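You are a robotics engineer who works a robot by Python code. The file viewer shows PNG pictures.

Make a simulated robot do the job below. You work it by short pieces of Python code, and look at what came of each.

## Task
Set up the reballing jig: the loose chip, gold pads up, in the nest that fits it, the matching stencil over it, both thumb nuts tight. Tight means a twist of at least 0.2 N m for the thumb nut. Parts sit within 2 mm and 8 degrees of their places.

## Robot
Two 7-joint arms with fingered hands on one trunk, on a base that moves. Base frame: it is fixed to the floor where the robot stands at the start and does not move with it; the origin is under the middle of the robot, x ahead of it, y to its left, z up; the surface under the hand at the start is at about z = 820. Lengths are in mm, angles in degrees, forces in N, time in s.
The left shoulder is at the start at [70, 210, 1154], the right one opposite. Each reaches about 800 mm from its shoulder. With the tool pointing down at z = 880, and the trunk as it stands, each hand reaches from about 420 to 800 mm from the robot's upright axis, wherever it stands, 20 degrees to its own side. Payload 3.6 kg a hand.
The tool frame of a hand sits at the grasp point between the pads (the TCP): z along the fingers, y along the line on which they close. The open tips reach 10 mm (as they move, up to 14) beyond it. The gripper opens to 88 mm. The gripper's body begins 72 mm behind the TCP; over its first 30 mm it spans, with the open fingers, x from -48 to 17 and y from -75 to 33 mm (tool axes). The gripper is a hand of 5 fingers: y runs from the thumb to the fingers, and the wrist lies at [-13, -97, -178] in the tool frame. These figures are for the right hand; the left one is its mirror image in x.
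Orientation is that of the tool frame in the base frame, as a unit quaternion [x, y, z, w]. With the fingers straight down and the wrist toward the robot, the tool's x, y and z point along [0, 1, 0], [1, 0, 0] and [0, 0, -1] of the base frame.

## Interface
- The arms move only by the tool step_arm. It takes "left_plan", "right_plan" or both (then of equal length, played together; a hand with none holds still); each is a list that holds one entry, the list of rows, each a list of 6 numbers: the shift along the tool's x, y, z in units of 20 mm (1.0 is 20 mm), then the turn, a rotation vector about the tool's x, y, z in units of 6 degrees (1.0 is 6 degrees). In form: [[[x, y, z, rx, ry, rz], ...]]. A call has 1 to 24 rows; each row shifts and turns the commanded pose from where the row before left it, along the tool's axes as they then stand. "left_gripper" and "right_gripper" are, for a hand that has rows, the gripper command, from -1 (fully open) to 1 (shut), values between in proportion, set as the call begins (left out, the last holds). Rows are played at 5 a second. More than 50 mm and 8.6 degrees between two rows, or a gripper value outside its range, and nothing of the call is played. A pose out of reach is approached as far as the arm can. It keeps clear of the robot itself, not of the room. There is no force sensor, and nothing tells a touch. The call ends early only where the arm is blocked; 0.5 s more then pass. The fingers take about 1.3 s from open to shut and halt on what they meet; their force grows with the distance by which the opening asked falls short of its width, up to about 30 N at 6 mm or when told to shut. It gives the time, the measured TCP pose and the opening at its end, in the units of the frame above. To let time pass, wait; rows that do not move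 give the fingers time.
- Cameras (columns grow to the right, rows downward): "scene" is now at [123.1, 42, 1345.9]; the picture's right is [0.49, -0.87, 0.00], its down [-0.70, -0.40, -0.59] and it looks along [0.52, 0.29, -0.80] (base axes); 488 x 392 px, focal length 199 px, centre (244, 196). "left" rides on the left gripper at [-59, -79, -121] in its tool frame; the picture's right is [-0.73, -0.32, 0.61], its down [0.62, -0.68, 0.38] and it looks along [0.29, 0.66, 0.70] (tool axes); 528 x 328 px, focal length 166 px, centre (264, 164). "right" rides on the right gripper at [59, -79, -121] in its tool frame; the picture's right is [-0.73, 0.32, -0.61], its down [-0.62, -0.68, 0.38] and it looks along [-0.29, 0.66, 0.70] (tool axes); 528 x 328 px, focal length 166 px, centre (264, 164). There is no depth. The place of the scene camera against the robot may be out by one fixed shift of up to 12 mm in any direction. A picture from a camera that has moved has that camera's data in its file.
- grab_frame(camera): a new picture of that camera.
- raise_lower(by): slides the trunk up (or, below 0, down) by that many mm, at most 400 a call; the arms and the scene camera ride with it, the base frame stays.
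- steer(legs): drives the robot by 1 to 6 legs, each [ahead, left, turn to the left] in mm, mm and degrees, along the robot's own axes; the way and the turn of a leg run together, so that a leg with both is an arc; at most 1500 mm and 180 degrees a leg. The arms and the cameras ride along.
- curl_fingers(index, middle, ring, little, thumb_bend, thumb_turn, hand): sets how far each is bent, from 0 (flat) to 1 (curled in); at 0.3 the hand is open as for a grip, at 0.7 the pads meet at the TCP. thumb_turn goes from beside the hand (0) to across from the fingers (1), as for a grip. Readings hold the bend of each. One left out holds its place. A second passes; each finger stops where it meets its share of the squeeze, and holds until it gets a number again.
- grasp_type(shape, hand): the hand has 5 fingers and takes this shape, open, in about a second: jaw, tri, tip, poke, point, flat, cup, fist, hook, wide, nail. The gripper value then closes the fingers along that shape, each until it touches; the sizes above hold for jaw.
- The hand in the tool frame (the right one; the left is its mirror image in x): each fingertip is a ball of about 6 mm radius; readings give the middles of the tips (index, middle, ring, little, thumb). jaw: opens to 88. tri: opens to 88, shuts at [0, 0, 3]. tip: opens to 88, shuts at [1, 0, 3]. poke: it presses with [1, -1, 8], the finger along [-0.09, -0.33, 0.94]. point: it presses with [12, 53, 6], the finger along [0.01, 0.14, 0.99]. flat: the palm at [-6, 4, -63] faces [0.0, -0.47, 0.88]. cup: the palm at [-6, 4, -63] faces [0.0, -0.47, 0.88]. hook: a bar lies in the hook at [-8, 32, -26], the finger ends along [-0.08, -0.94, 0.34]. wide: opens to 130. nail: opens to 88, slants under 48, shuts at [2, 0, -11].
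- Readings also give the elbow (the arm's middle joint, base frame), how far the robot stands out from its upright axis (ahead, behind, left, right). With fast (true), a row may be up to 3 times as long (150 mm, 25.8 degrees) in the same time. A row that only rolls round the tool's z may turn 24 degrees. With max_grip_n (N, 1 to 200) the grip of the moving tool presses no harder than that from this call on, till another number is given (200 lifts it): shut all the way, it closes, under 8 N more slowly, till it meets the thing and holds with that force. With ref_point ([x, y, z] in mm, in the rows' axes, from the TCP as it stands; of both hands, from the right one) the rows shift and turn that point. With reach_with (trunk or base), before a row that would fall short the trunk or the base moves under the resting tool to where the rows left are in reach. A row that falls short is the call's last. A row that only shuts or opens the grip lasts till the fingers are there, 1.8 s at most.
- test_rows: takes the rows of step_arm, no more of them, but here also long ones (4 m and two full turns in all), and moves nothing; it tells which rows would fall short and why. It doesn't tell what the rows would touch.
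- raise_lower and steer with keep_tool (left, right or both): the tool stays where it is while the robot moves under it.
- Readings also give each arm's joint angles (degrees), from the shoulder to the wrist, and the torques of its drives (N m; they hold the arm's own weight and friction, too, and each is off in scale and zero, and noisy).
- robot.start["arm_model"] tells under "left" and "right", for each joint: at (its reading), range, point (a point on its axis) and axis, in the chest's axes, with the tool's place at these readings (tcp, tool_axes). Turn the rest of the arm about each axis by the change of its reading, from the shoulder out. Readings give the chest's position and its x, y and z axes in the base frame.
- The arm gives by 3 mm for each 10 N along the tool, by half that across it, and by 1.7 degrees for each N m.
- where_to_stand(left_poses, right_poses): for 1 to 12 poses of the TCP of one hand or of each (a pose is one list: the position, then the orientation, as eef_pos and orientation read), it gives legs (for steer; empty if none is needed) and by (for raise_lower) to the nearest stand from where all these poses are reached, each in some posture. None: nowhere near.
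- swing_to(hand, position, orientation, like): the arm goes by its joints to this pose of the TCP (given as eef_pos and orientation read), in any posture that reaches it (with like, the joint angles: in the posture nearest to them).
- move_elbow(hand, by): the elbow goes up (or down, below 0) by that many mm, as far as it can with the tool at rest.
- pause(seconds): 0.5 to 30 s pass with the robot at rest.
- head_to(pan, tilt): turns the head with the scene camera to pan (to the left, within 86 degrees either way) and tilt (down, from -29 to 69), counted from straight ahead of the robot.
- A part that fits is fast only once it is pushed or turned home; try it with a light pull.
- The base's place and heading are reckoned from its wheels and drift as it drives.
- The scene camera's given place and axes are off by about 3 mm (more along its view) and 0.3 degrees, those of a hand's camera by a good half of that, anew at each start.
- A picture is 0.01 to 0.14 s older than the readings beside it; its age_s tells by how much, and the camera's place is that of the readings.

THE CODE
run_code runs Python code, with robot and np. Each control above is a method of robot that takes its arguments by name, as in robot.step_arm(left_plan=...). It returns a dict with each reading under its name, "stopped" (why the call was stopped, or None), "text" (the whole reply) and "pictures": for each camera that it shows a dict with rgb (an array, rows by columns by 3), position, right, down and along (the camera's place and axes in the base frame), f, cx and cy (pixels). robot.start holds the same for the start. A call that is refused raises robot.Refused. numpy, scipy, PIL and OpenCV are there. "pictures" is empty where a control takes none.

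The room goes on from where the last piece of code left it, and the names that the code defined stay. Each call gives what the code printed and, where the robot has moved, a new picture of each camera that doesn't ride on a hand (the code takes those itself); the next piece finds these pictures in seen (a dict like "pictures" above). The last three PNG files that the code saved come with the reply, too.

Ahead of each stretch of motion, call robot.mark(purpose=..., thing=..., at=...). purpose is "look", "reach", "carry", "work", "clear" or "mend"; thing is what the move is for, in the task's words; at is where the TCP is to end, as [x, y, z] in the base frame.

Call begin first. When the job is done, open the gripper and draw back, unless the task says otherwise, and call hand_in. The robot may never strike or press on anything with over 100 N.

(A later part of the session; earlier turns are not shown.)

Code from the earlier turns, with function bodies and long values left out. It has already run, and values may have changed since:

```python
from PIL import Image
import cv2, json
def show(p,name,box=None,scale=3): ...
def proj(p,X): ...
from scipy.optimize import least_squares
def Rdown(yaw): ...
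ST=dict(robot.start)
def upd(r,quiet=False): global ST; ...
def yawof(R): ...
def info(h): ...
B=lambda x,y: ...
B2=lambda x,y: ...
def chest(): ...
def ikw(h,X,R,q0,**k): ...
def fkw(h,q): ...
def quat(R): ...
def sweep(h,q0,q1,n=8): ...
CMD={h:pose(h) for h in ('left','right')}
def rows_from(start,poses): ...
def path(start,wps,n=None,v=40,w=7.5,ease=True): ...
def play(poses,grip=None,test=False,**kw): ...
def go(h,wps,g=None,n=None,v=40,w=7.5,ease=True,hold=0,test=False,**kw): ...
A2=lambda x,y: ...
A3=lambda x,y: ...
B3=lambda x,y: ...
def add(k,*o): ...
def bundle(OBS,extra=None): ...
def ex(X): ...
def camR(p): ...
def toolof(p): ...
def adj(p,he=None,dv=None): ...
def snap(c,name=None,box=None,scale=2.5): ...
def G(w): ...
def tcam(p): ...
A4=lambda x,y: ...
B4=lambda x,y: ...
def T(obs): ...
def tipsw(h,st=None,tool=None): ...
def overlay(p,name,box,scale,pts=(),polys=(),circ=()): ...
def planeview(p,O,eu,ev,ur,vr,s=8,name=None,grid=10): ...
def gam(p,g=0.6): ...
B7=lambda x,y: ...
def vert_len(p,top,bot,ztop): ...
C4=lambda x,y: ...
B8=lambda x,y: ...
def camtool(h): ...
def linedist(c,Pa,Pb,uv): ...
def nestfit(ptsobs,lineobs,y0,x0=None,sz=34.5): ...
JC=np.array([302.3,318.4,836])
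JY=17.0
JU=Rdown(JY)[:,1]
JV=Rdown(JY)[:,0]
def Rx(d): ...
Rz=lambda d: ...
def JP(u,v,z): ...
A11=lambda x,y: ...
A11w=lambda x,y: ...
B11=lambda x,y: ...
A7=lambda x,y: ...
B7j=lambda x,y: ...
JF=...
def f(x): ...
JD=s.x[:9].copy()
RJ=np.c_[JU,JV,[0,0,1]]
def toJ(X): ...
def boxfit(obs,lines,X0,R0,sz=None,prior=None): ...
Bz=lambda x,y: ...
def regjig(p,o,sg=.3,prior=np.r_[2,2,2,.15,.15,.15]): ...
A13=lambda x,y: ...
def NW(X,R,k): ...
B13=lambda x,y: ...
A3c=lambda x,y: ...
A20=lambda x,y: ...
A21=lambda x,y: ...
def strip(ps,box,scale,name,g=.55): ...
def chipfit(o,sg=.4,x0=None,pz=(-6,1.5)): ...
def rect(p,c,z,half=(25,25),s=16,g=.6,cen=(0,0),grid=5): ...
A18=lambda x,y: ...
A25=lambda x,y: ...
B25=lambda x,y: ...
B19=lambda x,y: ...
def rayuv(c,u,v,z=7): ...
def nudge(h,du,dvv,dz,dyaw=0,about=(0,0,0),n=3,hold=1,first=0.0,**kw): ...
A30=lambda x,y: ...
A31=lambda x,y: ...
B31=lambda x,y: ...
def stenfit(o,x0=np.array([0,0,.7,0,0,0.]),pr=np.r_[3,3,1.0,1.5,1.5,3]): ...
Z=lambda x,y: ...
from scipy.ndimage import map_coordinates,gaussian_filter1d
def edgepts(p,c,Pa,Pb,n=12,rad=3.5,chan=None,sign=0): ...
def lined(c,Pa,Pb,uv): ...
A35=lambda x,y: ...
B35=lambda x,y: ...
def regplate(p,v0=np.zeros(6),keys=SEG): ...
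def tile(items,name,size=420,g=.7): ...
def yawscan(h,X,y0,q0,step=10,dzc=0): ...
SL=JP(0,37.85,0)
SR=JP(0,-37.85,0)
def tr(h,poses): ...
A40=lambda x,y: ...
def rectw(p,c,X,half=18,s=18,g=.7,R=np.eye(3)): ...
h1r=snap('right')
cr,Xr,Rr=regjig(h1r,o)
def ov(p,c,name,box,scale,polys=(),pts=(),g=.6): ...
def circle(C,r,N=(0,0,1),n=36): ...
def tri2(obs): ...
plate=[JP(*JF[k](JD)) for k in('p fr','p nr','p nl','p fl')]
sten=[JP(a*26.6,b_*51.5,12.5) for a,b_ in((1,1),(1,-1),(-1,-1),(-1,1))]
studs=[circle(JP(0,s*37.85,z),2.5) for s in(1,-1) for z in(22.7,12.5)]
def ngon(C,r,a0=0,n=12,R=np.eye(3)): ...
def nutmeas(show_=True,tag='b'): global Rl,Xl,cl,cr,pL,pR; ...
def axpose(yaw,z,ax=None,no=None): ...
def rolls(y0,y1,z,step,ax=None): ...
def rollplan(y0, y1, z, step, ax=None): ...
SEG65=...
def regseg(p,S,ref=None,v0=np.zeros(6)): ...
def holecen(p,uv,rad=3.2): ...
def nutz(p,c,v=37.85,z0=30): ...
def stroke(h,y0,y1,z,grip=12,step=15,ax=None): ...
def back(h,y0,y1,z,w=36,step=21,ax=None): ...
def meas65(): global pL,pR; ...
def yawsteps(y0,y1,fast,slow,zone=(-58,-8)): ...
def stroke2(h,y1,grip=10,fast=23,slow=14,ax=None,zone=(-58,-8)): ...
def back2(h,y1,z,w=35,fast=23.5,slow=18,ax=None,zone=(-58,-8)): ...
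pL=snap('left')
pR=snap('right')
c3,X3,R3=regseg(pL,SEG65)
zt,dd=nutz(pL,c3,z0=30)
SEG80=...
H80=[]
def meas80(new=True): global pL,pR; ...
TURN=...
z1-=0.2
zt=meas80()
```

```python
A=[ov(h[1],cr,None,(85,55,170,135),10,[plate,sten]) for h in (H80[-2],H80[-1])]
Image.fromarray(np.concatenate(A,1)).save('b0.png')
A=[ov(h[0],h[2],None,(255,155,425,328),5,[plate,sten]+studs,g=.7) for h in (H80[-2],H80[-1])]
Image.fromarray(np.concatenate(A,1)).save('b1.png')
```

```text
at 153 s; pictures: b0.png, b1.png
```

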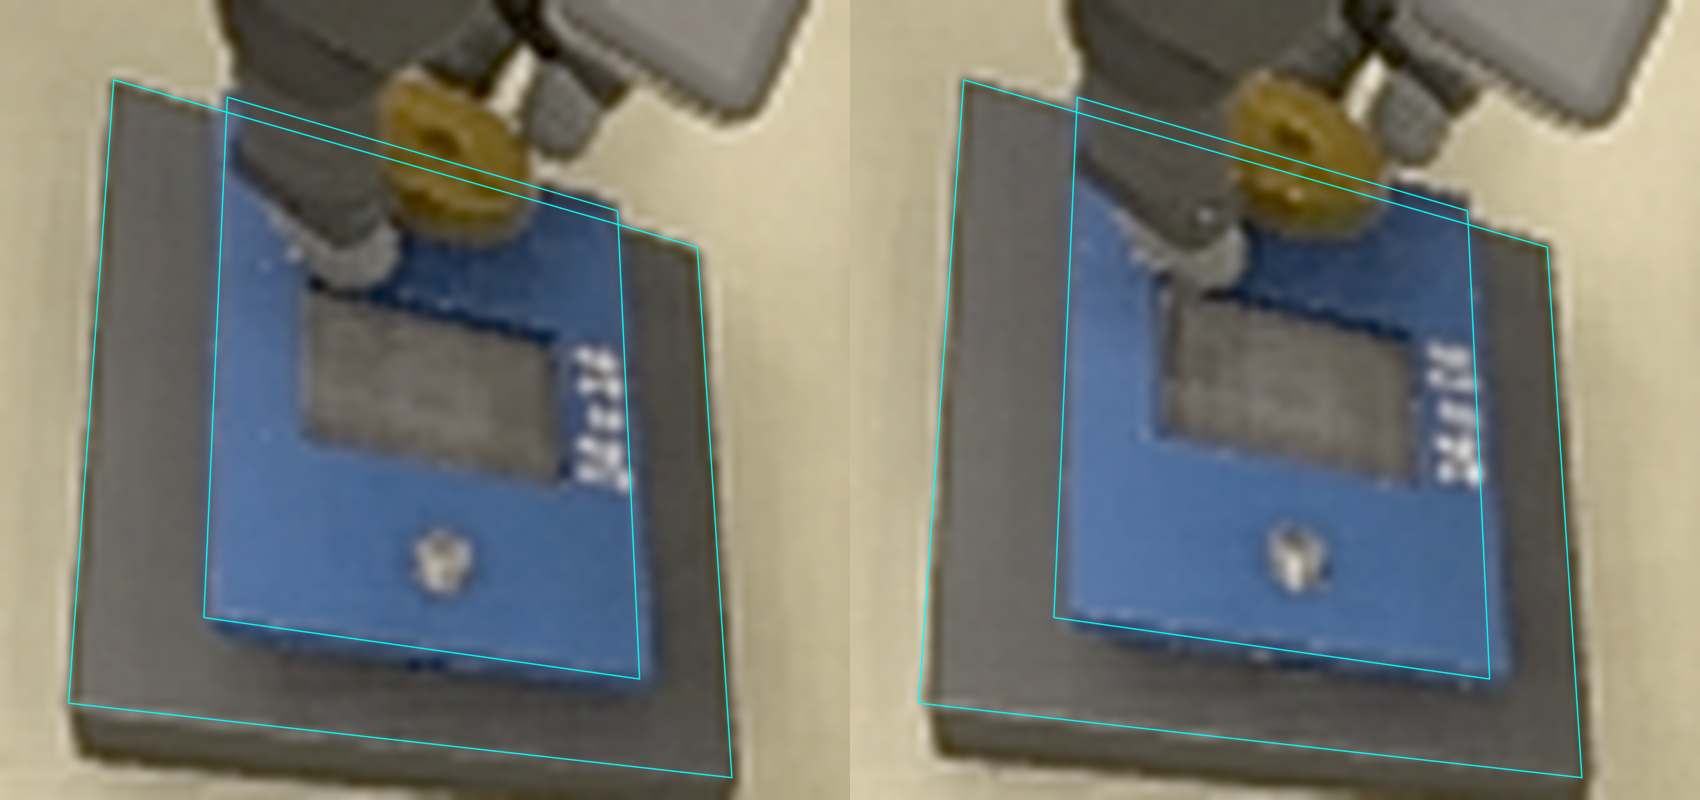

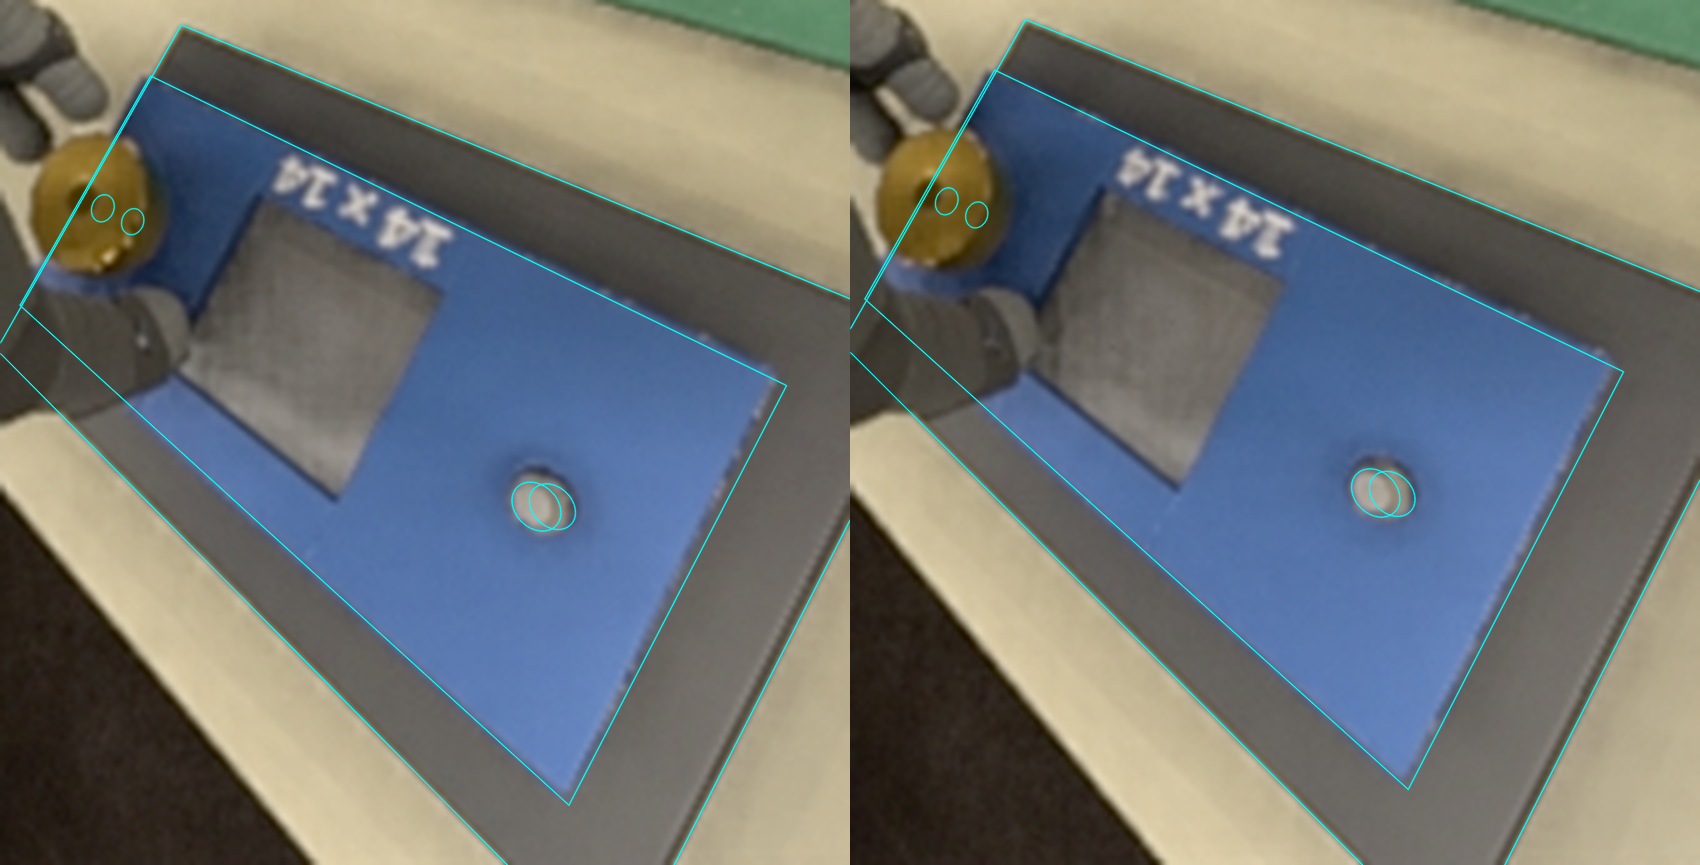

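```python
def back3(h,y1,z,lift=3,w=36,fast=23.5,slow=18,ax=None,zone=(-58,-8)):
    p,R=CMD[h];y0=yawof(R);zl=max(p[2],z)+lift
    ys=yawsteps(y0+8,y1-8,fast,slow,zone)
    poses=[(p,R),axpose(y0+8,zl,ax)]+[axpose(y,zl,ax) for y in ys]+[axpose(y1,z,ax)]
    r=play({h:poses},{h:G(w)});print(' stop',r['stopped'],'t',r['time'])
    return r
zt=H80[-1][3]
z1=836+zt-0.4
play({'left':[axpose(80,z1)]})
for i in range(4):
    r=stroke2('left',-122,fast=18,slow=13);TURN+=202
    tq=r['left_joint torques']
    if r['stopped'] or abs(tq[6]+0.1*tq[5])>0.09: print('resistance');break
    z1-=0.56;back3('left',80,z1);zp=H80[-1][3];zt=meas80()
    if zp-zt<0.15: print('no progress');break
```

```text
left err [0.1 0.  0.9] [ 0.1  -0.12 -0.21] w 34.7
left err [ 1.5 -0.9  0.6] [-0.03 -0.11 -0.27] w 17.0
 stop None t 157.3 tq [14.1, 0.51, 5.13, -0.66, -0.07, -0.93, 0.1] tips [[-8.3, 12.6, 4.3], [7.2, 13.5, 3.2], [1.0, -17.9, 1.9]]
left err [ 0.6 -0.4 -0.2] [-0.01 -0.11 -0.1 ] w 37.4
 stop None t 161.5
dv [-0.08  0.02 -2.57  0.1  -0.02 -0.36] rms 0.25
TURN 1307 tcp [ 0.77 39.67 25.81] nut top 27.8 0.52 tool [-0.2 -2.  -2. ]
left err [ 0.7  0.1 -0.5] [-0.33  0.09  0.06] w 21.4
 stop None t 165.8 tq [13.94, -2.12, 7.46, 0.43, 1.26, -0.22, -0.06] tips [[-6.8, 14.8, 2.2], [8.4, 14.5, 2.0], [-2.3, -16.4, 2.5]]
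left err [ 0.1  1.7 -0.6] [-0.11  0.01  0.02] w 36.2
 stop None t 169.8
dv [ 0.31  0.26 -1.24  0.1  -0.02 -0.42] rms 0.24
TURN 1509 tcp [ 1.05 39.83 25.17] nut top 27.4 0.61 tool [ 0.  -2.2 -2.2]
left err [ 2.8 -1.9 -0.1] [-0.36 -0.02  0.2 ] w 15.1
 stop None t 174.1 tq [15.01, 1.94, 4.42, -1.31, -0.66, -1.37, 0.16] tips [[-6.3, 14.4, 2.7], [7.0, 7.6, 1.2], [2.2, -8.5, -1.1]]
left err [-1.1  1.6  0. ] [0.24 0.09 0.02] w 35.8
 stop None t 178.4
dv [ 5.77  1.5  -1.84  0.   -0.07 -2.77] rms 3.58
code101:17: RuntimeWarning: invalid value encountered in divide
  w=np.clip(bg*.9-G_,0,None)*(d<rad+.5);uv=np.array([(w*(xx+.5)).sum(),(w*(yy+.5)).sum()])/w.sum()
Traceback (most recent call last):
  File "code108", line 14, in <module>
    z1-=0.56;back3('left',80,z1);zp=H80[-1][3];zt=meas80()
                                                  ~~~~~~^^
  File "code105", line 6, in meas80
    c3,X3,R3=regseg(pL,SEG80);zt,dd=nutz(pL,c3,z0=(H80[-1][3]-.5) if H80 else 30);print('TURN',TURN,'tcp',toJ(X3).round(2),'nut top',zt,dd,'tool',(R3.T@(JP(0,37.85,zt)-X3)).round(1))
                                    ~~~~^^^^^^^^^^^^^^^^^^^^^^^^^^^^^^^^^^^^^^^^^
  File "code101", line 20, in nutz
    uv=holecen(p,proj(c,JP(0,v,z0)));zs=np.arange(15,40,.05)
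  File "code101", line 15, in holecen
    yy,xx=np.mgrid[int(uv[1])-7:int(uv[1])+8,int(uv[0])-7:int(uv[0])+8]
                   ~~~^^^^^^^
ValueError: cannot convert float NaN to integer
at 178 s; pictures: scene, b0.png
```

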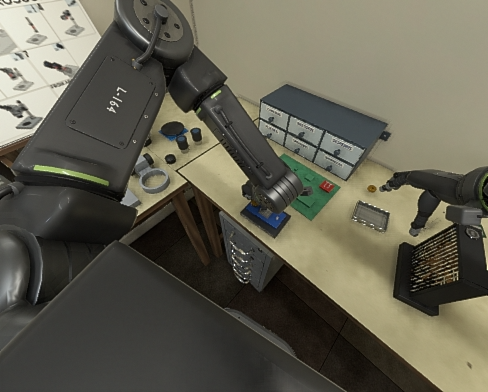

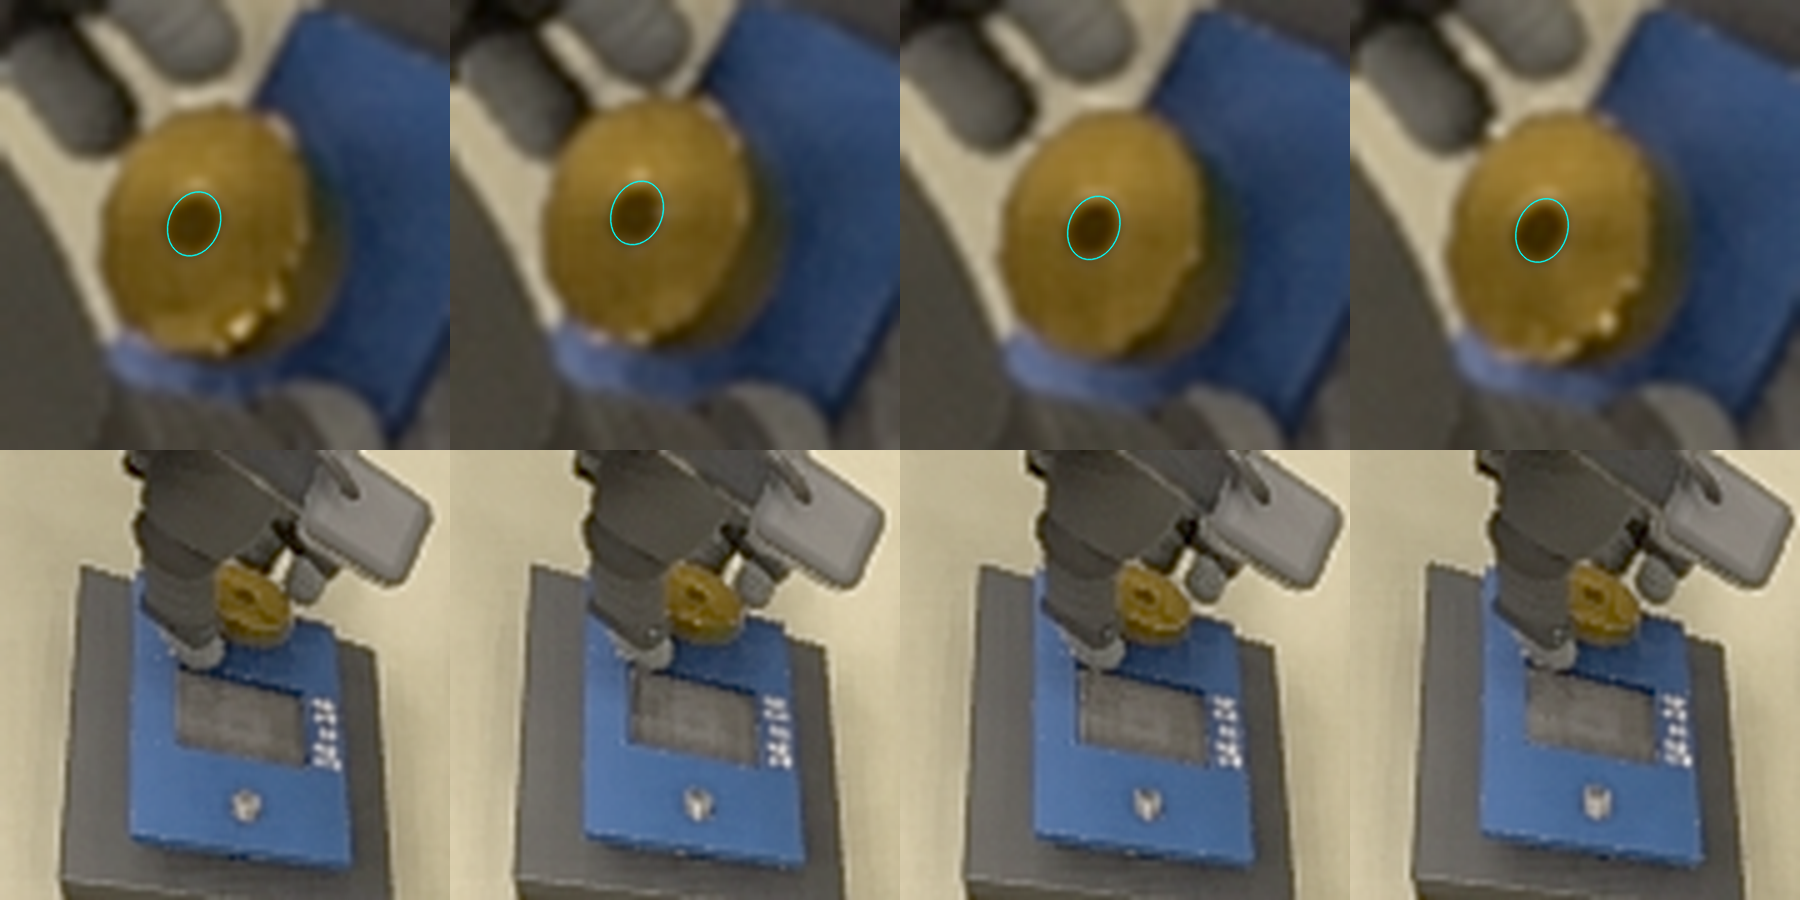

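```python
ov(pL,adj(pL),'b0.png',(200,110,470,328),5,[plate],g=.7)
ov(pR,cr,'b1.png',(60,20,190,160),8,[plate],g=.7)
pS=snap('scene','b2.png',(215,165,325,255),10);info('left')
```

```text
left t 178.4 pos [288.8 355.8 862.3] yaw 80.0 z [-0.002  0.004 -1.   ] w 35.8 
  q [111.5, 23.5, -136.1, 125.7, 65.1, -81.4, 154.5] elbow [140.0, 446.8, 1235.3] 
  tips [[-7.0, 24.6, 3.3], [7.4, 23.5, 2.6], [21.1, -6.4, -45.9], [30.1, -6.7, -52.7], [0.1, -24.8, 2.6]] 
  tq [11.9, -0.66, 5.08, -0.58, -0.19, -0.44, -0.03] bend [0.53, 0.54, 0.95, 0.96, 0.53, 1.0] chest [2.7, 2.2, 1148.1]
at 178 s; pictures: b0.png, b1.png, b2.png
```

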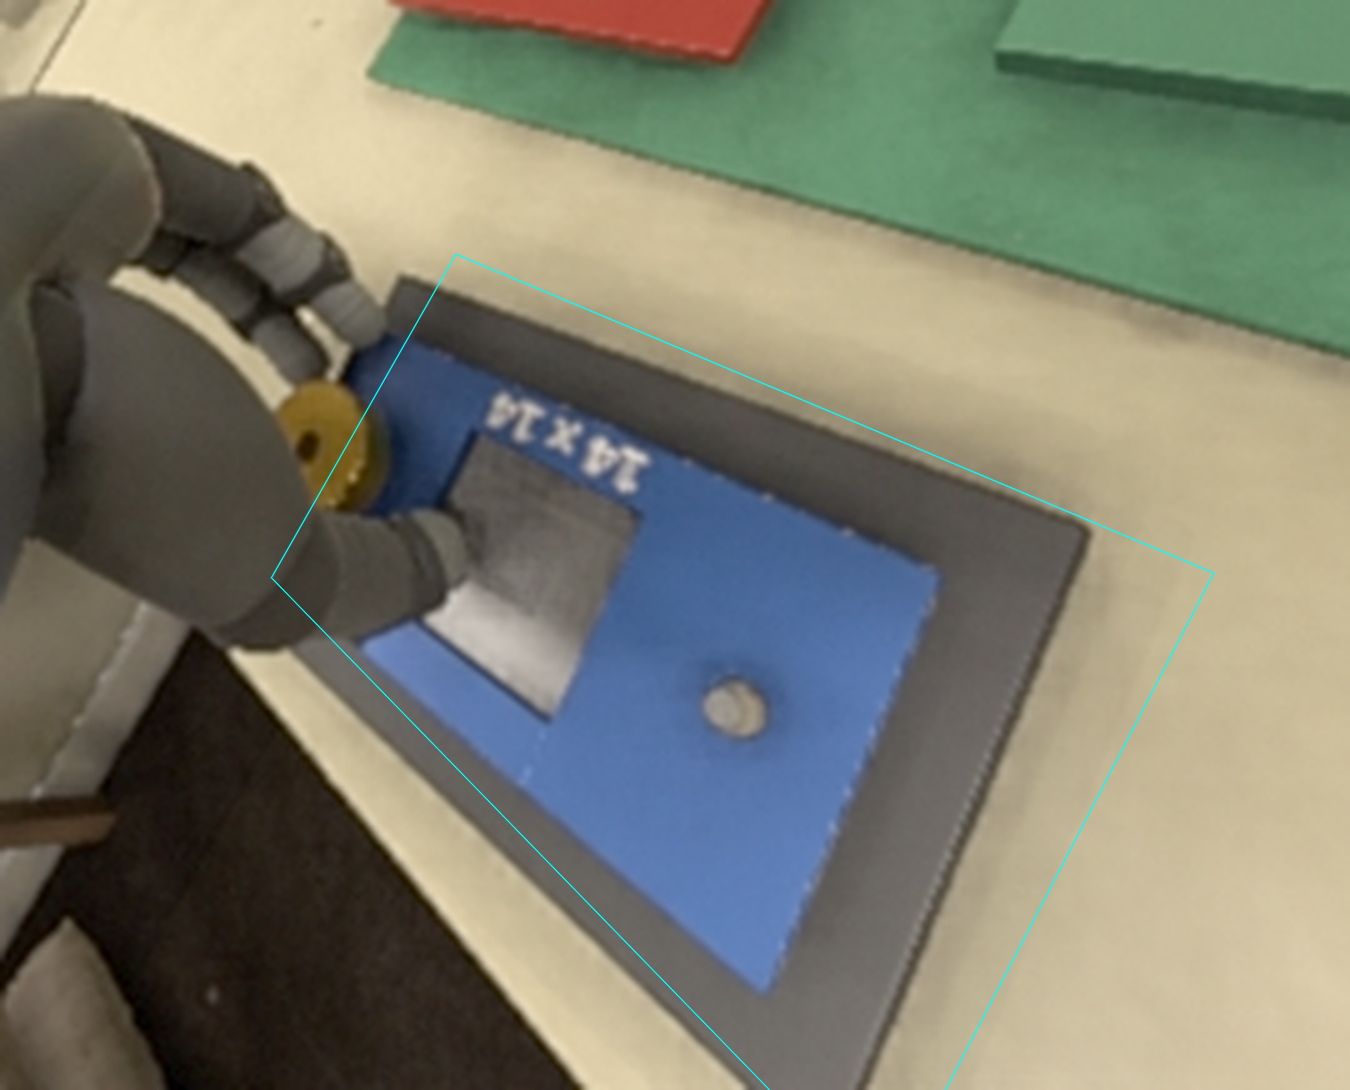

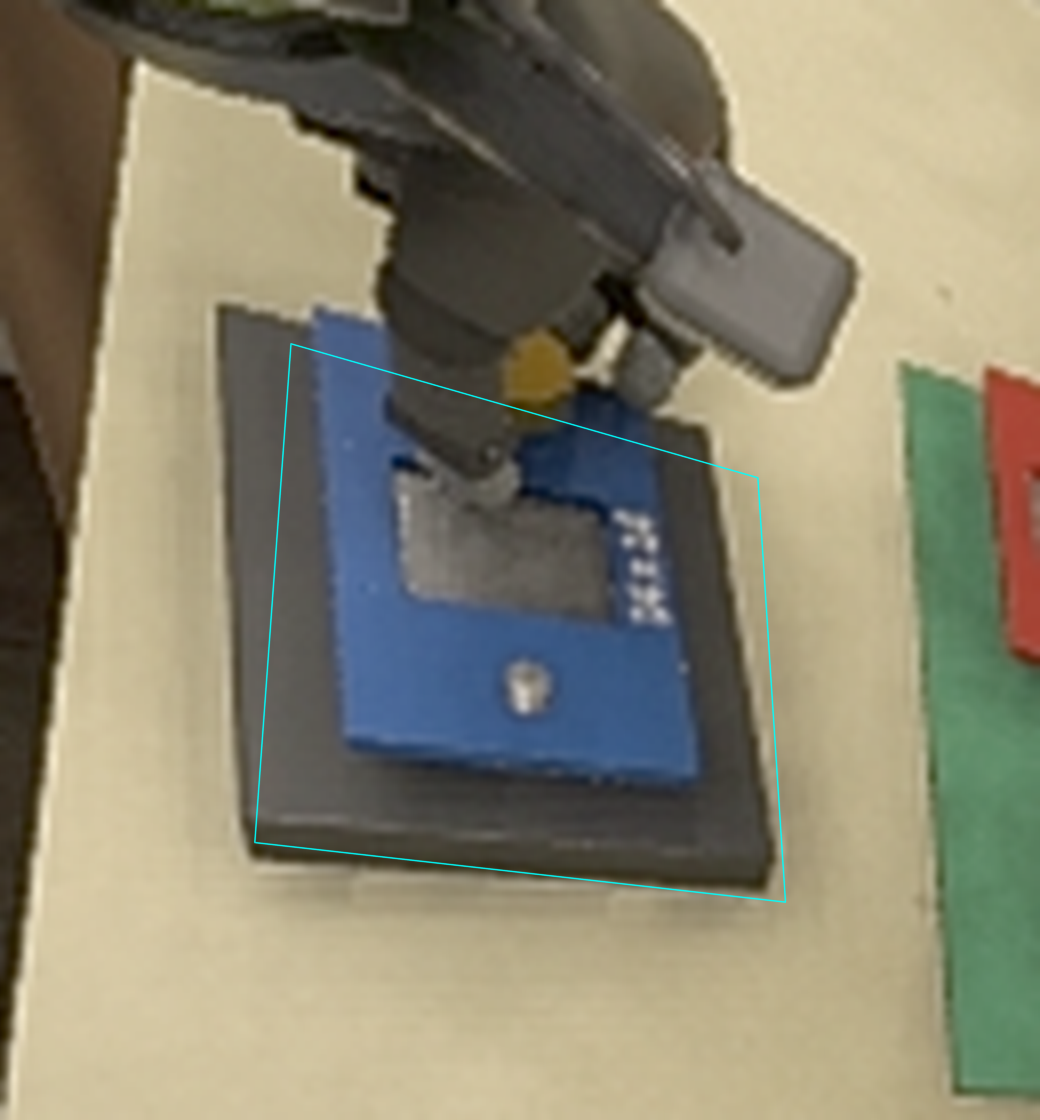

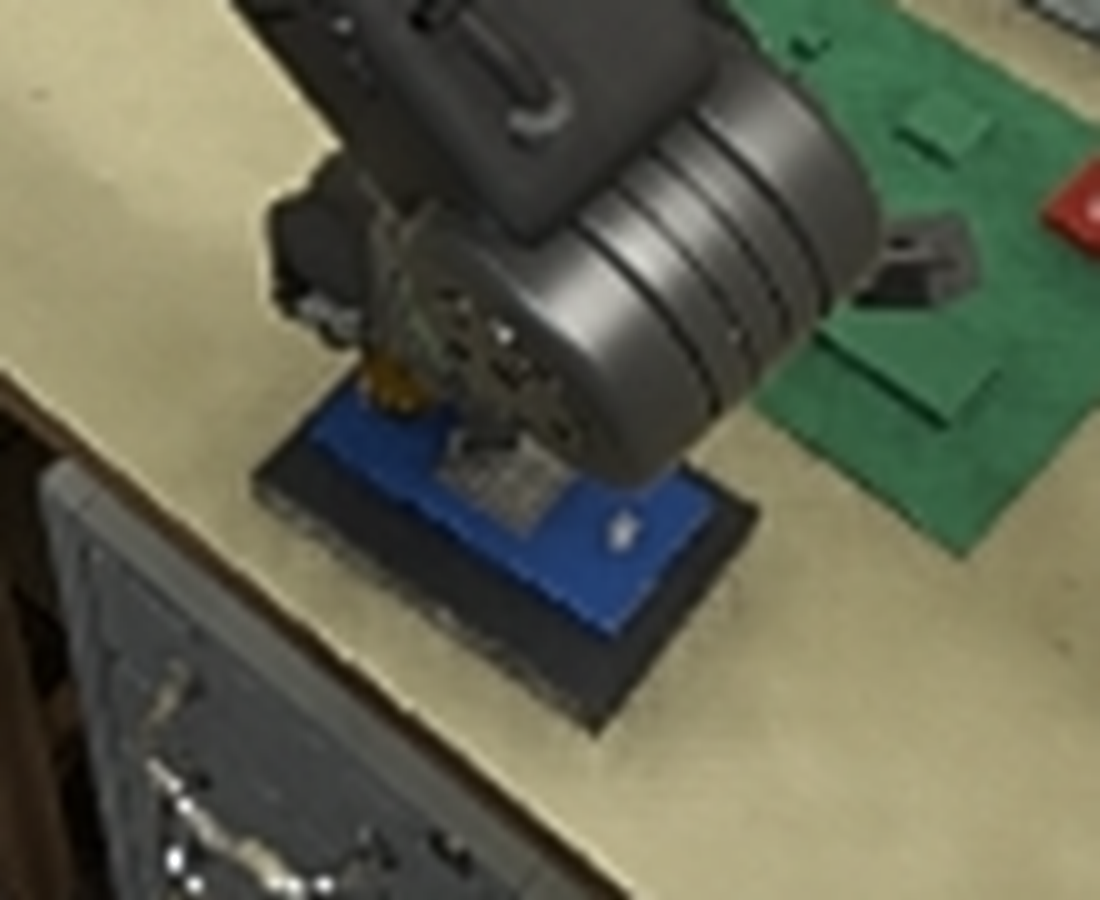

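```python
JC0,JY0=JC.copy(),JY
print(RJ)
def setjig(c,y):
    global JC,JY,JU,JV,RJ,SL,SR,plate,sten,studs
    JC=np.array(c,float);JY=y;JU=Rz(y)[:,0];JV=Rz(y)[:,1];RJ=Rz(y);SL=JP(0,37.85,0);SR=JP(0,-37.85,0)
    plate=[JP(*JF[k](JD)) for k in('p fr','p nr','p nl','p fl')]
    sten=[JP(a*26.6,b_*51.5,12.5) for a,b_ in((1,1),(1,-1),(-1,-1),(-1,1))]
    studs=[circle(JP(0,s*37.85,z),2.5) for s in(1,-1) for z in(22.7,12.5)]
# right camera: register on static things by image shift vs the picture it was registered with
def imshift(p,q,box):
    a=p['rgb'][box[1]:box[3],box[0]:box[2]].astype(np.float32).mean(2);b=q['rgb'][box[1]:box[3],box[0]:box[2]].astype(np.float32).mean(2)
    M=np.eye(2,3,dtype=np.float32);cc,M=cv2.findTransformECC(a,b,M,cv2.MOTION_TRANSLATION,(3,100,1e-5),None,1);return M[:,2].round(2),round(cc,3)
print(imshift(h1r,pR,(168,70,230,160)),imshift(h1r,pR,(40,110,80,170)))
b=np.array([60,20])
oR={'p nl':b+np.array([218,305])/8,'p fl':b+np.array([708,426])/8,'p nr':b+np.array([243,817])/8,'p fr':b+np.array([779,858])/8}
b=np.array([200,110]);oL={'p fl':b+np.array([402,275])/5,'p fr':b+np.array([1091,531])/5,'st r':b+np.array([725,706])/5}
def jigfit(obs):
    def f(x):
        R=Rz(x[2]);r=[]
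        for c,o,sg in obs:
            for k,uv in o.items(): r+=list((proj(c,np.array([x[0],x[1],836])+R@np.array(JF[k](JD),float))-uv)/sg)
        return r
    s=least_squares(f,[JC[0],JC[1],JY]);print(s.x.round(2),s.fun.round(1));return s.x
xr=jigfit([(cr,oR,1)]);xl=jigfit([(adj(pL,None,np.array([0.3,0.7,-1.3,.1,0,0])),oL,1)])
print(JC0,JY0)
# lag model
from scipy.signal import lfilter
def lagdev(h,X,ys,q0,tau=(0.09,0.09),rate=5):
    t=np.arange(len(ys))/rate;tt=np.arange(0,t[-1]+1,.1);yy=np.interp(tt,t,ys);Q=[];q=np.array(q0,float)
    for y in yy: q,e=ikw(h,X,Rdown(y),q,it=40,margin=1);Q.append(q)
    Q=np.repeat(np.array(Q),10,0);dt=.01
    for ta in tau:
        a=dt/(ta+dt);Q=lfilter([a],[1,a-1],Q-Q[0],axis=0)+Q[0]
    out=[]
    for qq in Q[9::10]:
        p,R,_=fkw(h,qq);out.append(np.r_[yawof(R),p-fkw(h,Q[0])[0]])
    return np.array(out)
```

```text
[[ 0.95630476 -0.2923717   0.        ]
 [ 0.2923717   0.95630476  0.        ]
 [ 0.          0.          1.        ]]
(array([ 0.07, -0.17], dtype=float32), 0.985) (array([-0.03, -0.63], dtype=float32), 0.999)
[294.17 324.45  21.27] [ 0.3  0.  -0.5  0.3  0.4 -0.  -0.6 -0.1]
[295.54 325.41  20.76] [-0.3 -0.7  0.2 -0.6 -0.2  0.8]
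[302.3 318.4 836. ] 17.0
at 178 s; pictures: none, as the robot has not moved
```

```python
setjig([295.0,325.1,836],20.9)
SEG80={'far':((41.13,-55,0),(41.13,55,0)),'right':((35,-61.04,0),(-5,-61.04,0)),'near':((-41.13,-30,0),(-41.13,10,0)),'left':((40,61.04,0),(33,61.04,0))}
c3,X3,R3=regseg(pL,SEG80);print(toJ(X3),nutz(pL,c3,z0=27))
ov(pL,c3,'b0.png',(240,155,430,328),6,[plate,sten]+studs+[circle(JP(0,37.85,27),r_) for r_ in(11.8,3.2)],g=.7)
q80=np.array(ST['left_joint angles']);X=CMD['left'][0]
for nm,ys in (('18/13',yawsteps(80,-122,18,13)),('8.4',np.linspace(80,-122,25)),('12/6',yawsteps(80,-122,12,6))):
    d=lagdev('left',X,np.r_[80,ys],q80,tau=(.12,.12));print(nm,len(ys));print(np.round(d[::3],1).tolist())
```

```text
dv [-0.47  0.89 -1.62  0.05 -0.   -0.03] rms 0.17
[ 8.33393886 32.60763072 24.3128141 ] (np.float64(27.95), np.float64(0.55))
18/13 14
[[80.0, 0.0, 0.0, 0.0], [73.2, 0.3, 0.5, -0.2], [53.3, 1.5, 1.7, -0.7], [28.6, 0.7, -0.3, -1.6], [3.6, -1.9, -0.9, -3.0], [-18.5, -7.1, -0.8, -5.0], [-36.6, -3.8, 2.9, -4.6], [-56.2, -1.1, 3.8, -4.0], [-80.0, -0.7, 2.8, -2.8], [-104.6, -0.4, 1.3, -1.7], [-118.5, -0.1, 0.2, -0.5], [-121.5, -0.0, -0.0, -0.1], [-121.9, -0.0, -0.1, -0.1]]
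8.4 25
[[80.0, 0.0, 0.0, 0.0], [79.1, 0.0, 0.0, -0.0], [70.7, 0.3, 0.4, -0.2], [58.7, 0.5, 0.6, -0.2], [46.2, 0.4, 0.4, -0.3], [33.6, 0.2, -0.2, -0.5], [20.9, 0.0, -0.4, -0.6], [8.3, -0.4, -0.4, -0.8], [-4.4, -1.3, -0.3, -1.4], [-17.3, -3.0, -0.3, -2.2], [-29.8, -3.4, 0.6, -2.5], [-41.9, -0.7, 2.1, -2.4], [-54.6, -0.2, 1.5, -1.7], [-67.4, -0.2, 1.0, -1.1], [-80.1, -0.2, 0.6, -0.8], [-92.7, -0.1, 0.4, -0.6], [-105.4, -0.1, 0.2, -0.5], [-117.1, -0.1, 0.0, -0.4], [-121.2, -0.0, -0.0, -0.1], [-121.9, -0.0, -0.1, -0.1]]
12/6 23
[[80.0, 0.0, 0.0, 0.0], [75.4, 0.1, 0.1, -0.1], [62.0, 0.8, 0.9, -0.3], [45.4, 0.7, 0.6, -0.6], [28.2, 0.3, -0.4, -0.9], [11.2, -0.4, -0.6, -1.2], [-4.0, -1.4, -0.4, -1.6], [-15.1, -1.8, -0.3, -1.5], [-24.3, -2.1, -0.2, -1.4], [-32.8, -1.4, 0.7, -1.3], [-41.2, -0.1, 1.0, -1.3], [-50.2, -0.0, 0.8, -1.0], [-61.5, -0.2, 1.0, -1.1], [-76.7, -0.3, 1.1, -1.2], [-93.7, -0.2, 0.7, -1.0], [-110.3, -0.2, 0.3, -0.7], [-119.6, -0.1, 0.0, -0.2], [-121.7, -0.0, -0.1, -0.1], [-121.9, -0.0, -0.1, -0.0]]
at 178 s; pictures: b0.png
```

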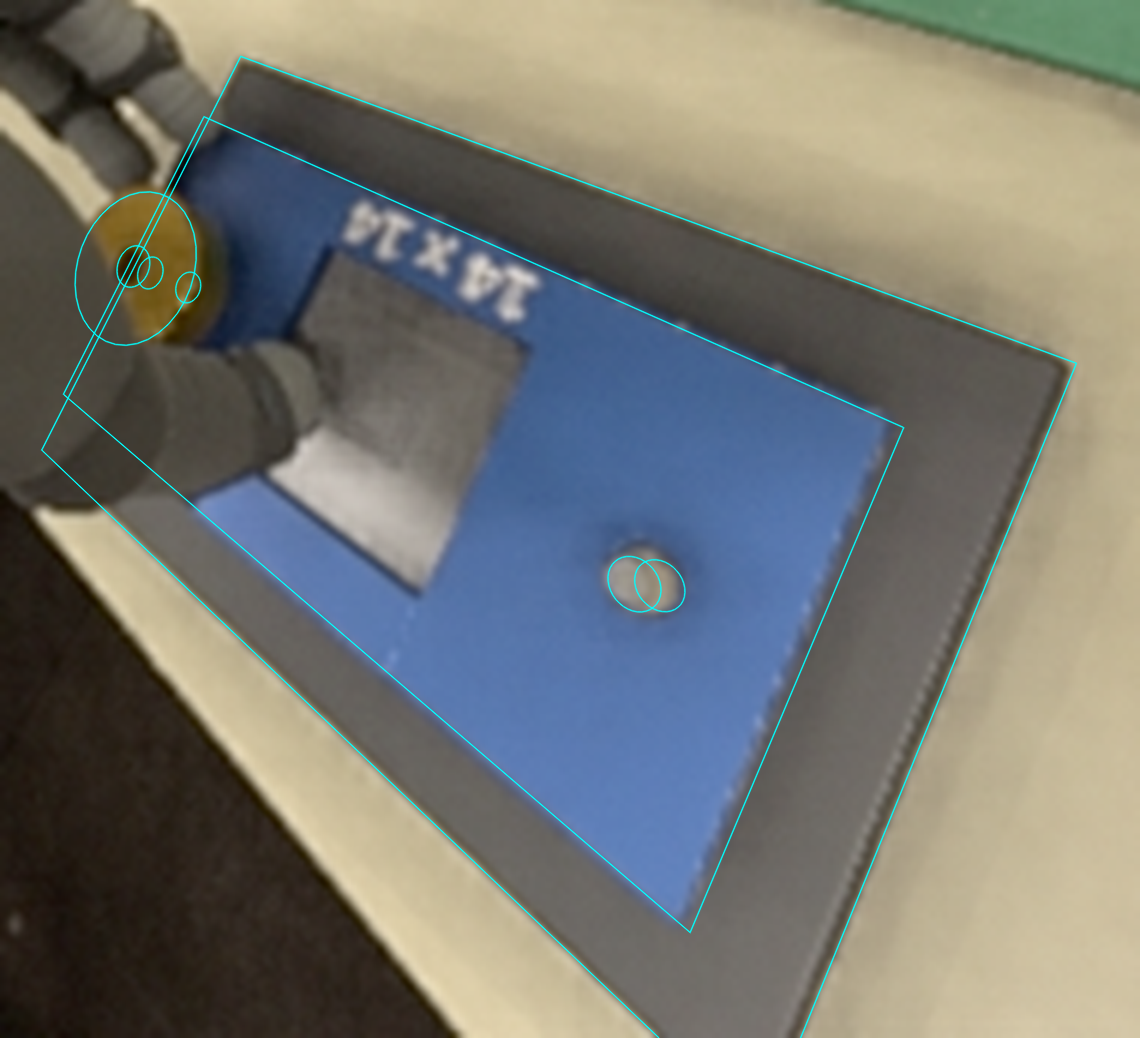

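```python
print('nut in tool',(R3.T@(JP(0,37.85,27)-X3)).round(1))
p,R=CMD['left']
tgt=JP(5.5,37.85,48)
robot.mark(purpose='reach',thing='thumb nut',at=[float(v) for v in tgt])
go('left',[(p+[0,0,12],R),(tgt,Rdown(21))],v=12,w=8,hold=0)
r=upd(robot.grasp_type(shape='poke',hand='left'));info('left')
pL=snap('left','b0.png',(200,100,430,290),5);pR=snap('right');show(gam(pR,.6),'b1.png',(70,10,180,140),8)
```

```text
nut in tool [ 9.9  0.2 -2.7]
left err [1.1 1.2 0.7] [0.06 0.09 0.03] w 35.8
left t 182.8 pos [287.9 363.1 884.2] yaw 21.0 z [ 0.  0. -1.] w 0.0 
  q [114.7, 50.6, -138.8, 135.8, 35.4, -55.1, 97.0] elbow [10.3, 512.2, 1219.7] 
  tips [[-1.1, 4.2, 4.1], [8.9, -2.3, -35.3], [21.4, -5.3, -43.2], [32.8, -7.3, -46.7], [-10.1, 1.2, -30.4]] 
  tq [10.46, -2.0, 5.96, 0.16, -0.38, -0.1, 0.0] bend [0.66, 0.9, 0.92, 0.92, 1.0, 0.93] chest [2.7, 1.2, 1150.7]
at 183 s; pictures: scene, b0.png, b1.png
```

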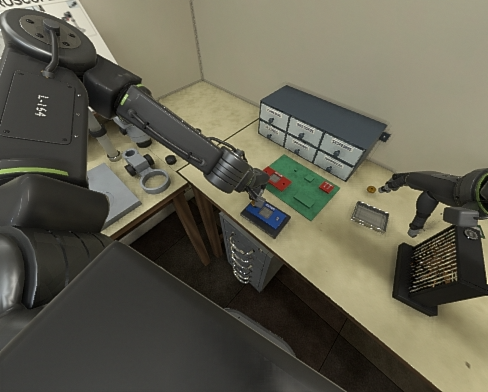

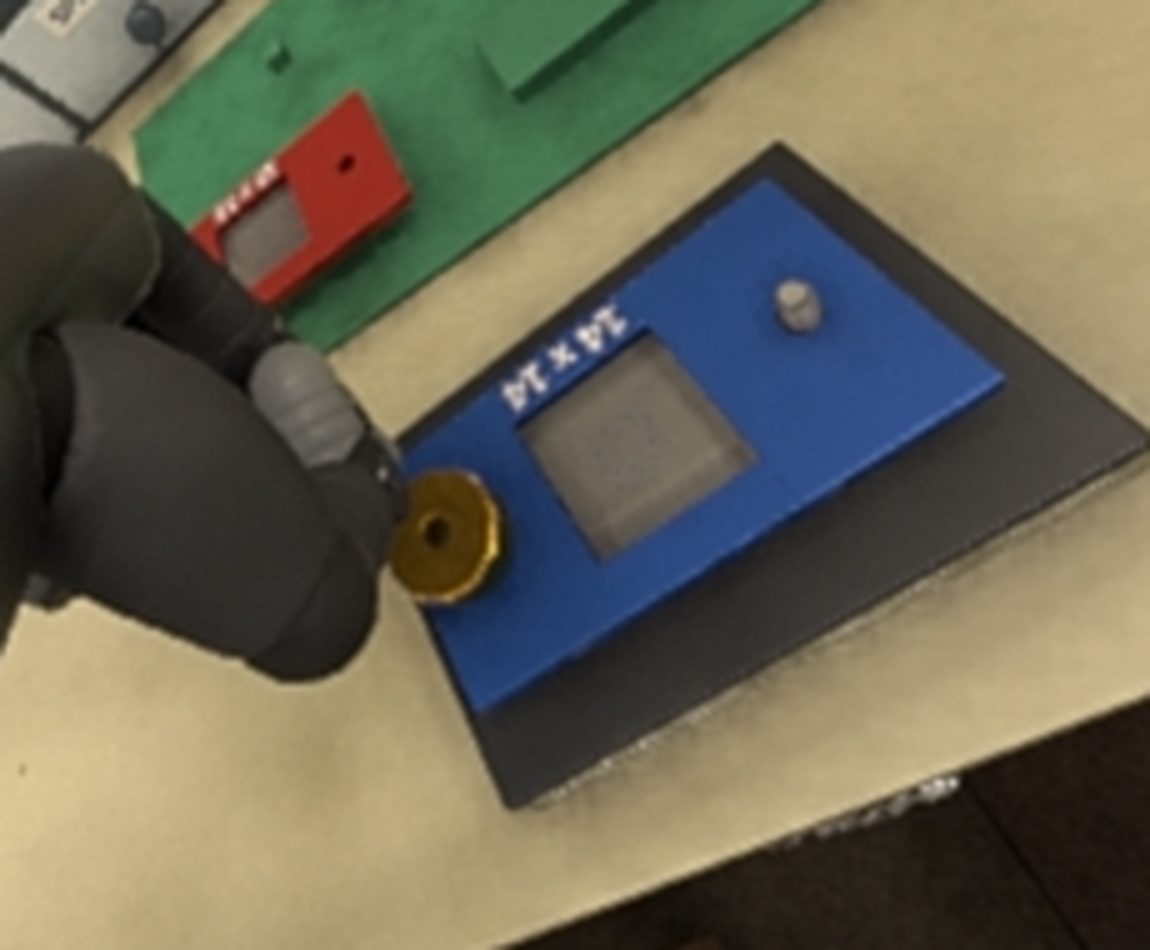

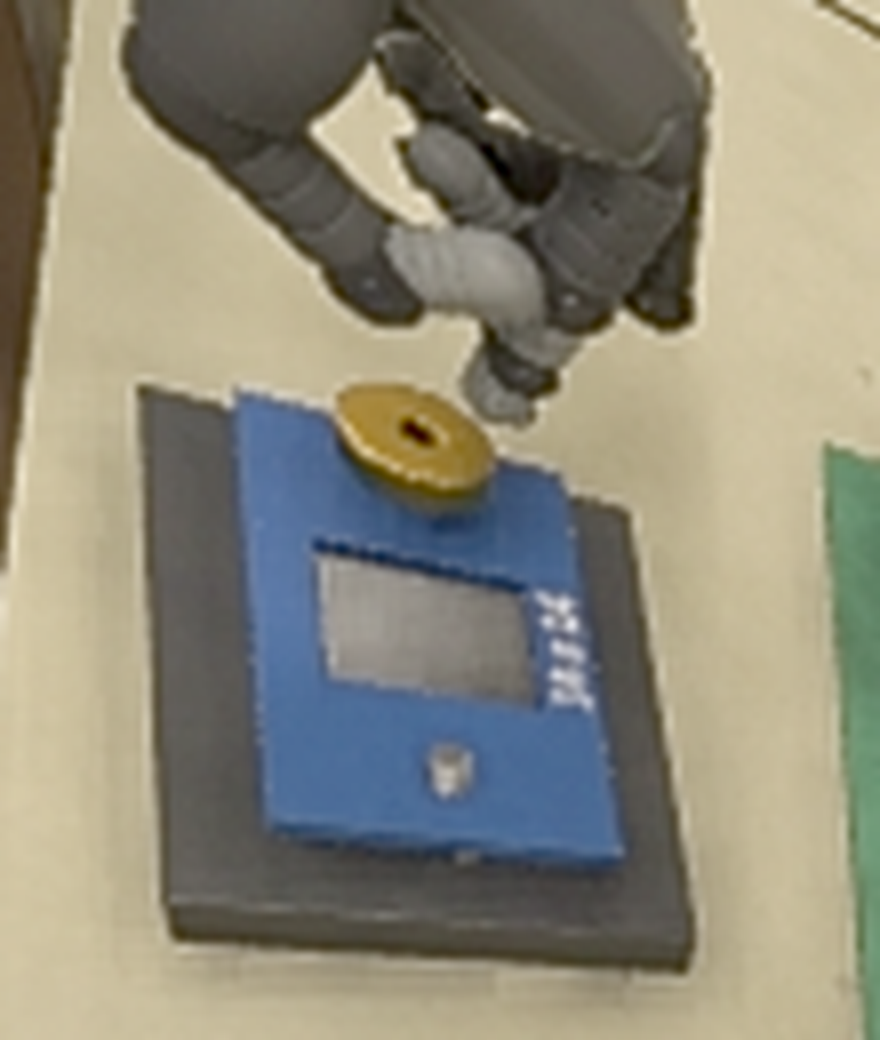

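```python
cl,Xl,Rl=regplate(pL,keys=['right','left','near','far'])
print('tcp',toJ(Xl).round(2),'cmd',toJ(CMD['left'][0]).round(2),'yaw',yawof(Rl)-JY,'nut',nutz(pL,cl,z0=27))
tip=Xl+Rl@np.array([-1.1,4.2,4.1]);print('tip',toJ(tip).round(2))
b=np.array([70,10]);oR={'p nl':b+np.array([138,383])/8,'p fl':b+np.array([629,506])/8,'p nr':b+np.array([163,899])/8,'p fr':b+np.array([697,935])/8}
cr,_,_=regjig(pR,oR);print(nutz(pR,cr,z0=27))
zt=nutz(pL,cl,z0=27)[0]
ov(pL,cl,'b0.png',(245,115,435,270),6,[plate,sten]+studs+[circle(JP(0,37.85,zt),r_) for r_ in(11.8,3.2)],[tip])
ov(pR,cr,'b1.png',(80,35,165,135),10,[plate,sten]+studs+[circle(JP(0,37.85,zt),r_) for r_ in(11.8,3.2)],[tip,tip-[0,0,6]]);
```

```text
dv [ 2.48  0.73 -1.41  0.01 -0.03 -0.08] rms 0.24
tcp [ 8.49 38.18 47.98] cmd [ 5.5  37.85 48.  ] yaw 0.03305155167778295 nut (np.float64(27.5), np.float64(0.34))
tip [12.69 37.09 43.86]
dv [ 0.21  1.34 -0.35  0.01  0.04 -0.07] res [ 0.2 -0.1 -0.3  0.   0.1 -0.2 -0.1  0.4]
(np.float64(27.0), np.float64(0.14))
at 183 s; pictures: b0.png, b1.png
```

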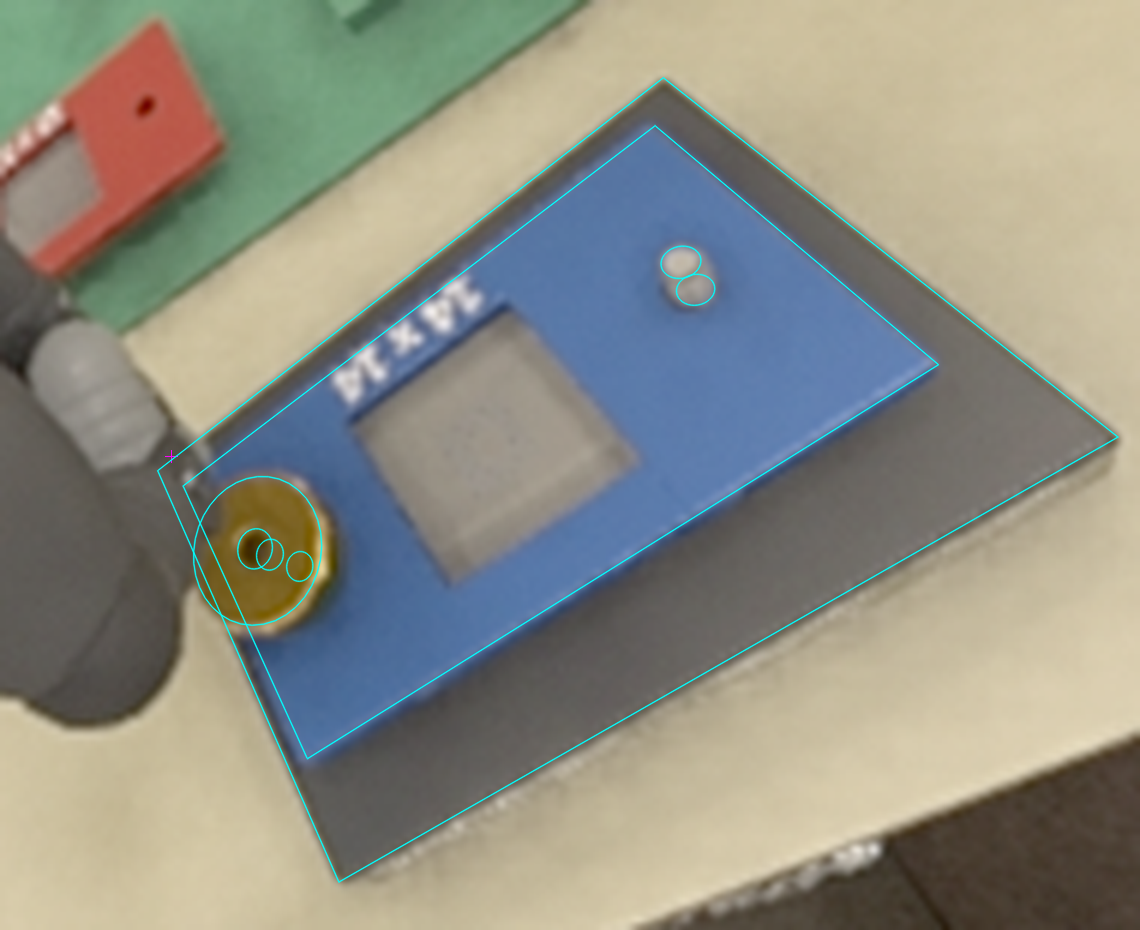

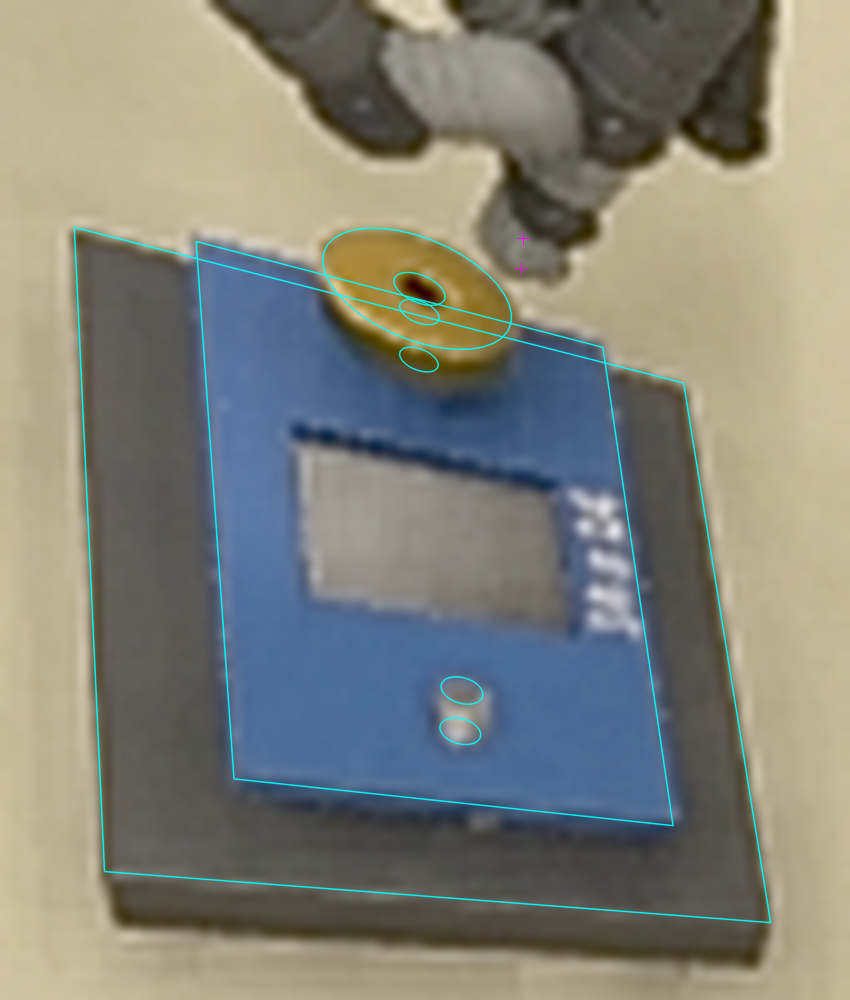

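```python
CC=np.array([-5.7,38.2])
def cpose(a,z,rad=8.2,cc=None,yaw=21):
    cc=CC if cc is None else cc
    return JP(cc[0]+rad*np.cos(np.radians(a)),cc[1]+rad*np.sin(np.radians(a)),z),Rdown(yaw)
robot.mark(purpose='reach',thing='thumb nut',at=[float(v) for v in cpose(0,35)[0]])
go('left',[cpose(0,41,7.5),cpose(0,35,7.5)],n=4,ease=False,hold=1);info('left')
def lookpoke(name='b0.png'):
    global pL,pR,cl,Xl,Rl,cr
    pL=snap('left');pR=snap('right')
    cl,Xl,Rl=regplate(pL,keys=['right','left','near','far']);tip=Xl+Rl@np.array(ST['left_fingertips'][0])
    print('tcp',toJ(Xl).round(2),'cmd',toJ(CMD['left'][0]).round(2),'tip',toJ(tip).round(2))
    a=ov(pL,cl,None,(245,160,325,230),12,[circle(JP(0,37.85,27.3),11.8)],[tip]);b_=ov(pR,cr,None,(98,42,148,92),840/50,[circle(JP(0,37.85,27.3),11.8)],[tip])
    Image.fromarray(np.concatenate([a,b_],1)).save(name)
lookpoke()
```

```text
left err [0.4 2.2 2.2] [ 0.09 -0.06  0.03] w 0.0
left t 184.0 pos [283.5 363.6 873.2] yaw 21.0 z [ 0.001  0.002 -1.   ] w 0.0 
  q [107.2, 54.2, -132.7, 135.6, 33.4, -58.0, 93.3] elbow [0.1, 519.6, 1192.5] 
  tips [[-1.9, 0.3, 1.5], [8.0, -2.9, -38.7], [21.4, -5.6, -46.1], [32.3, -8.5, -52.6], [-6.8, -3.7, -35.5]] 
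  tq [6.07, -1.43, 2.35, 0.78, 0.52, 0.02, -0.07] bend [0.71, 0.93, 0.95, 0.96, 1.0, 1.0] chest [1.5, 0.4, 1151.0]
dv [ 3.02  0.38 -1.28  0.03  0.03 -0.13] rms 0.18
tcp [ 5.4  39.32 37.43] cmd [ 1.8 38.2 35. ] tip [ 5.7  37.43 35.92]
at 184 s; pictures: scene, b0.png
```

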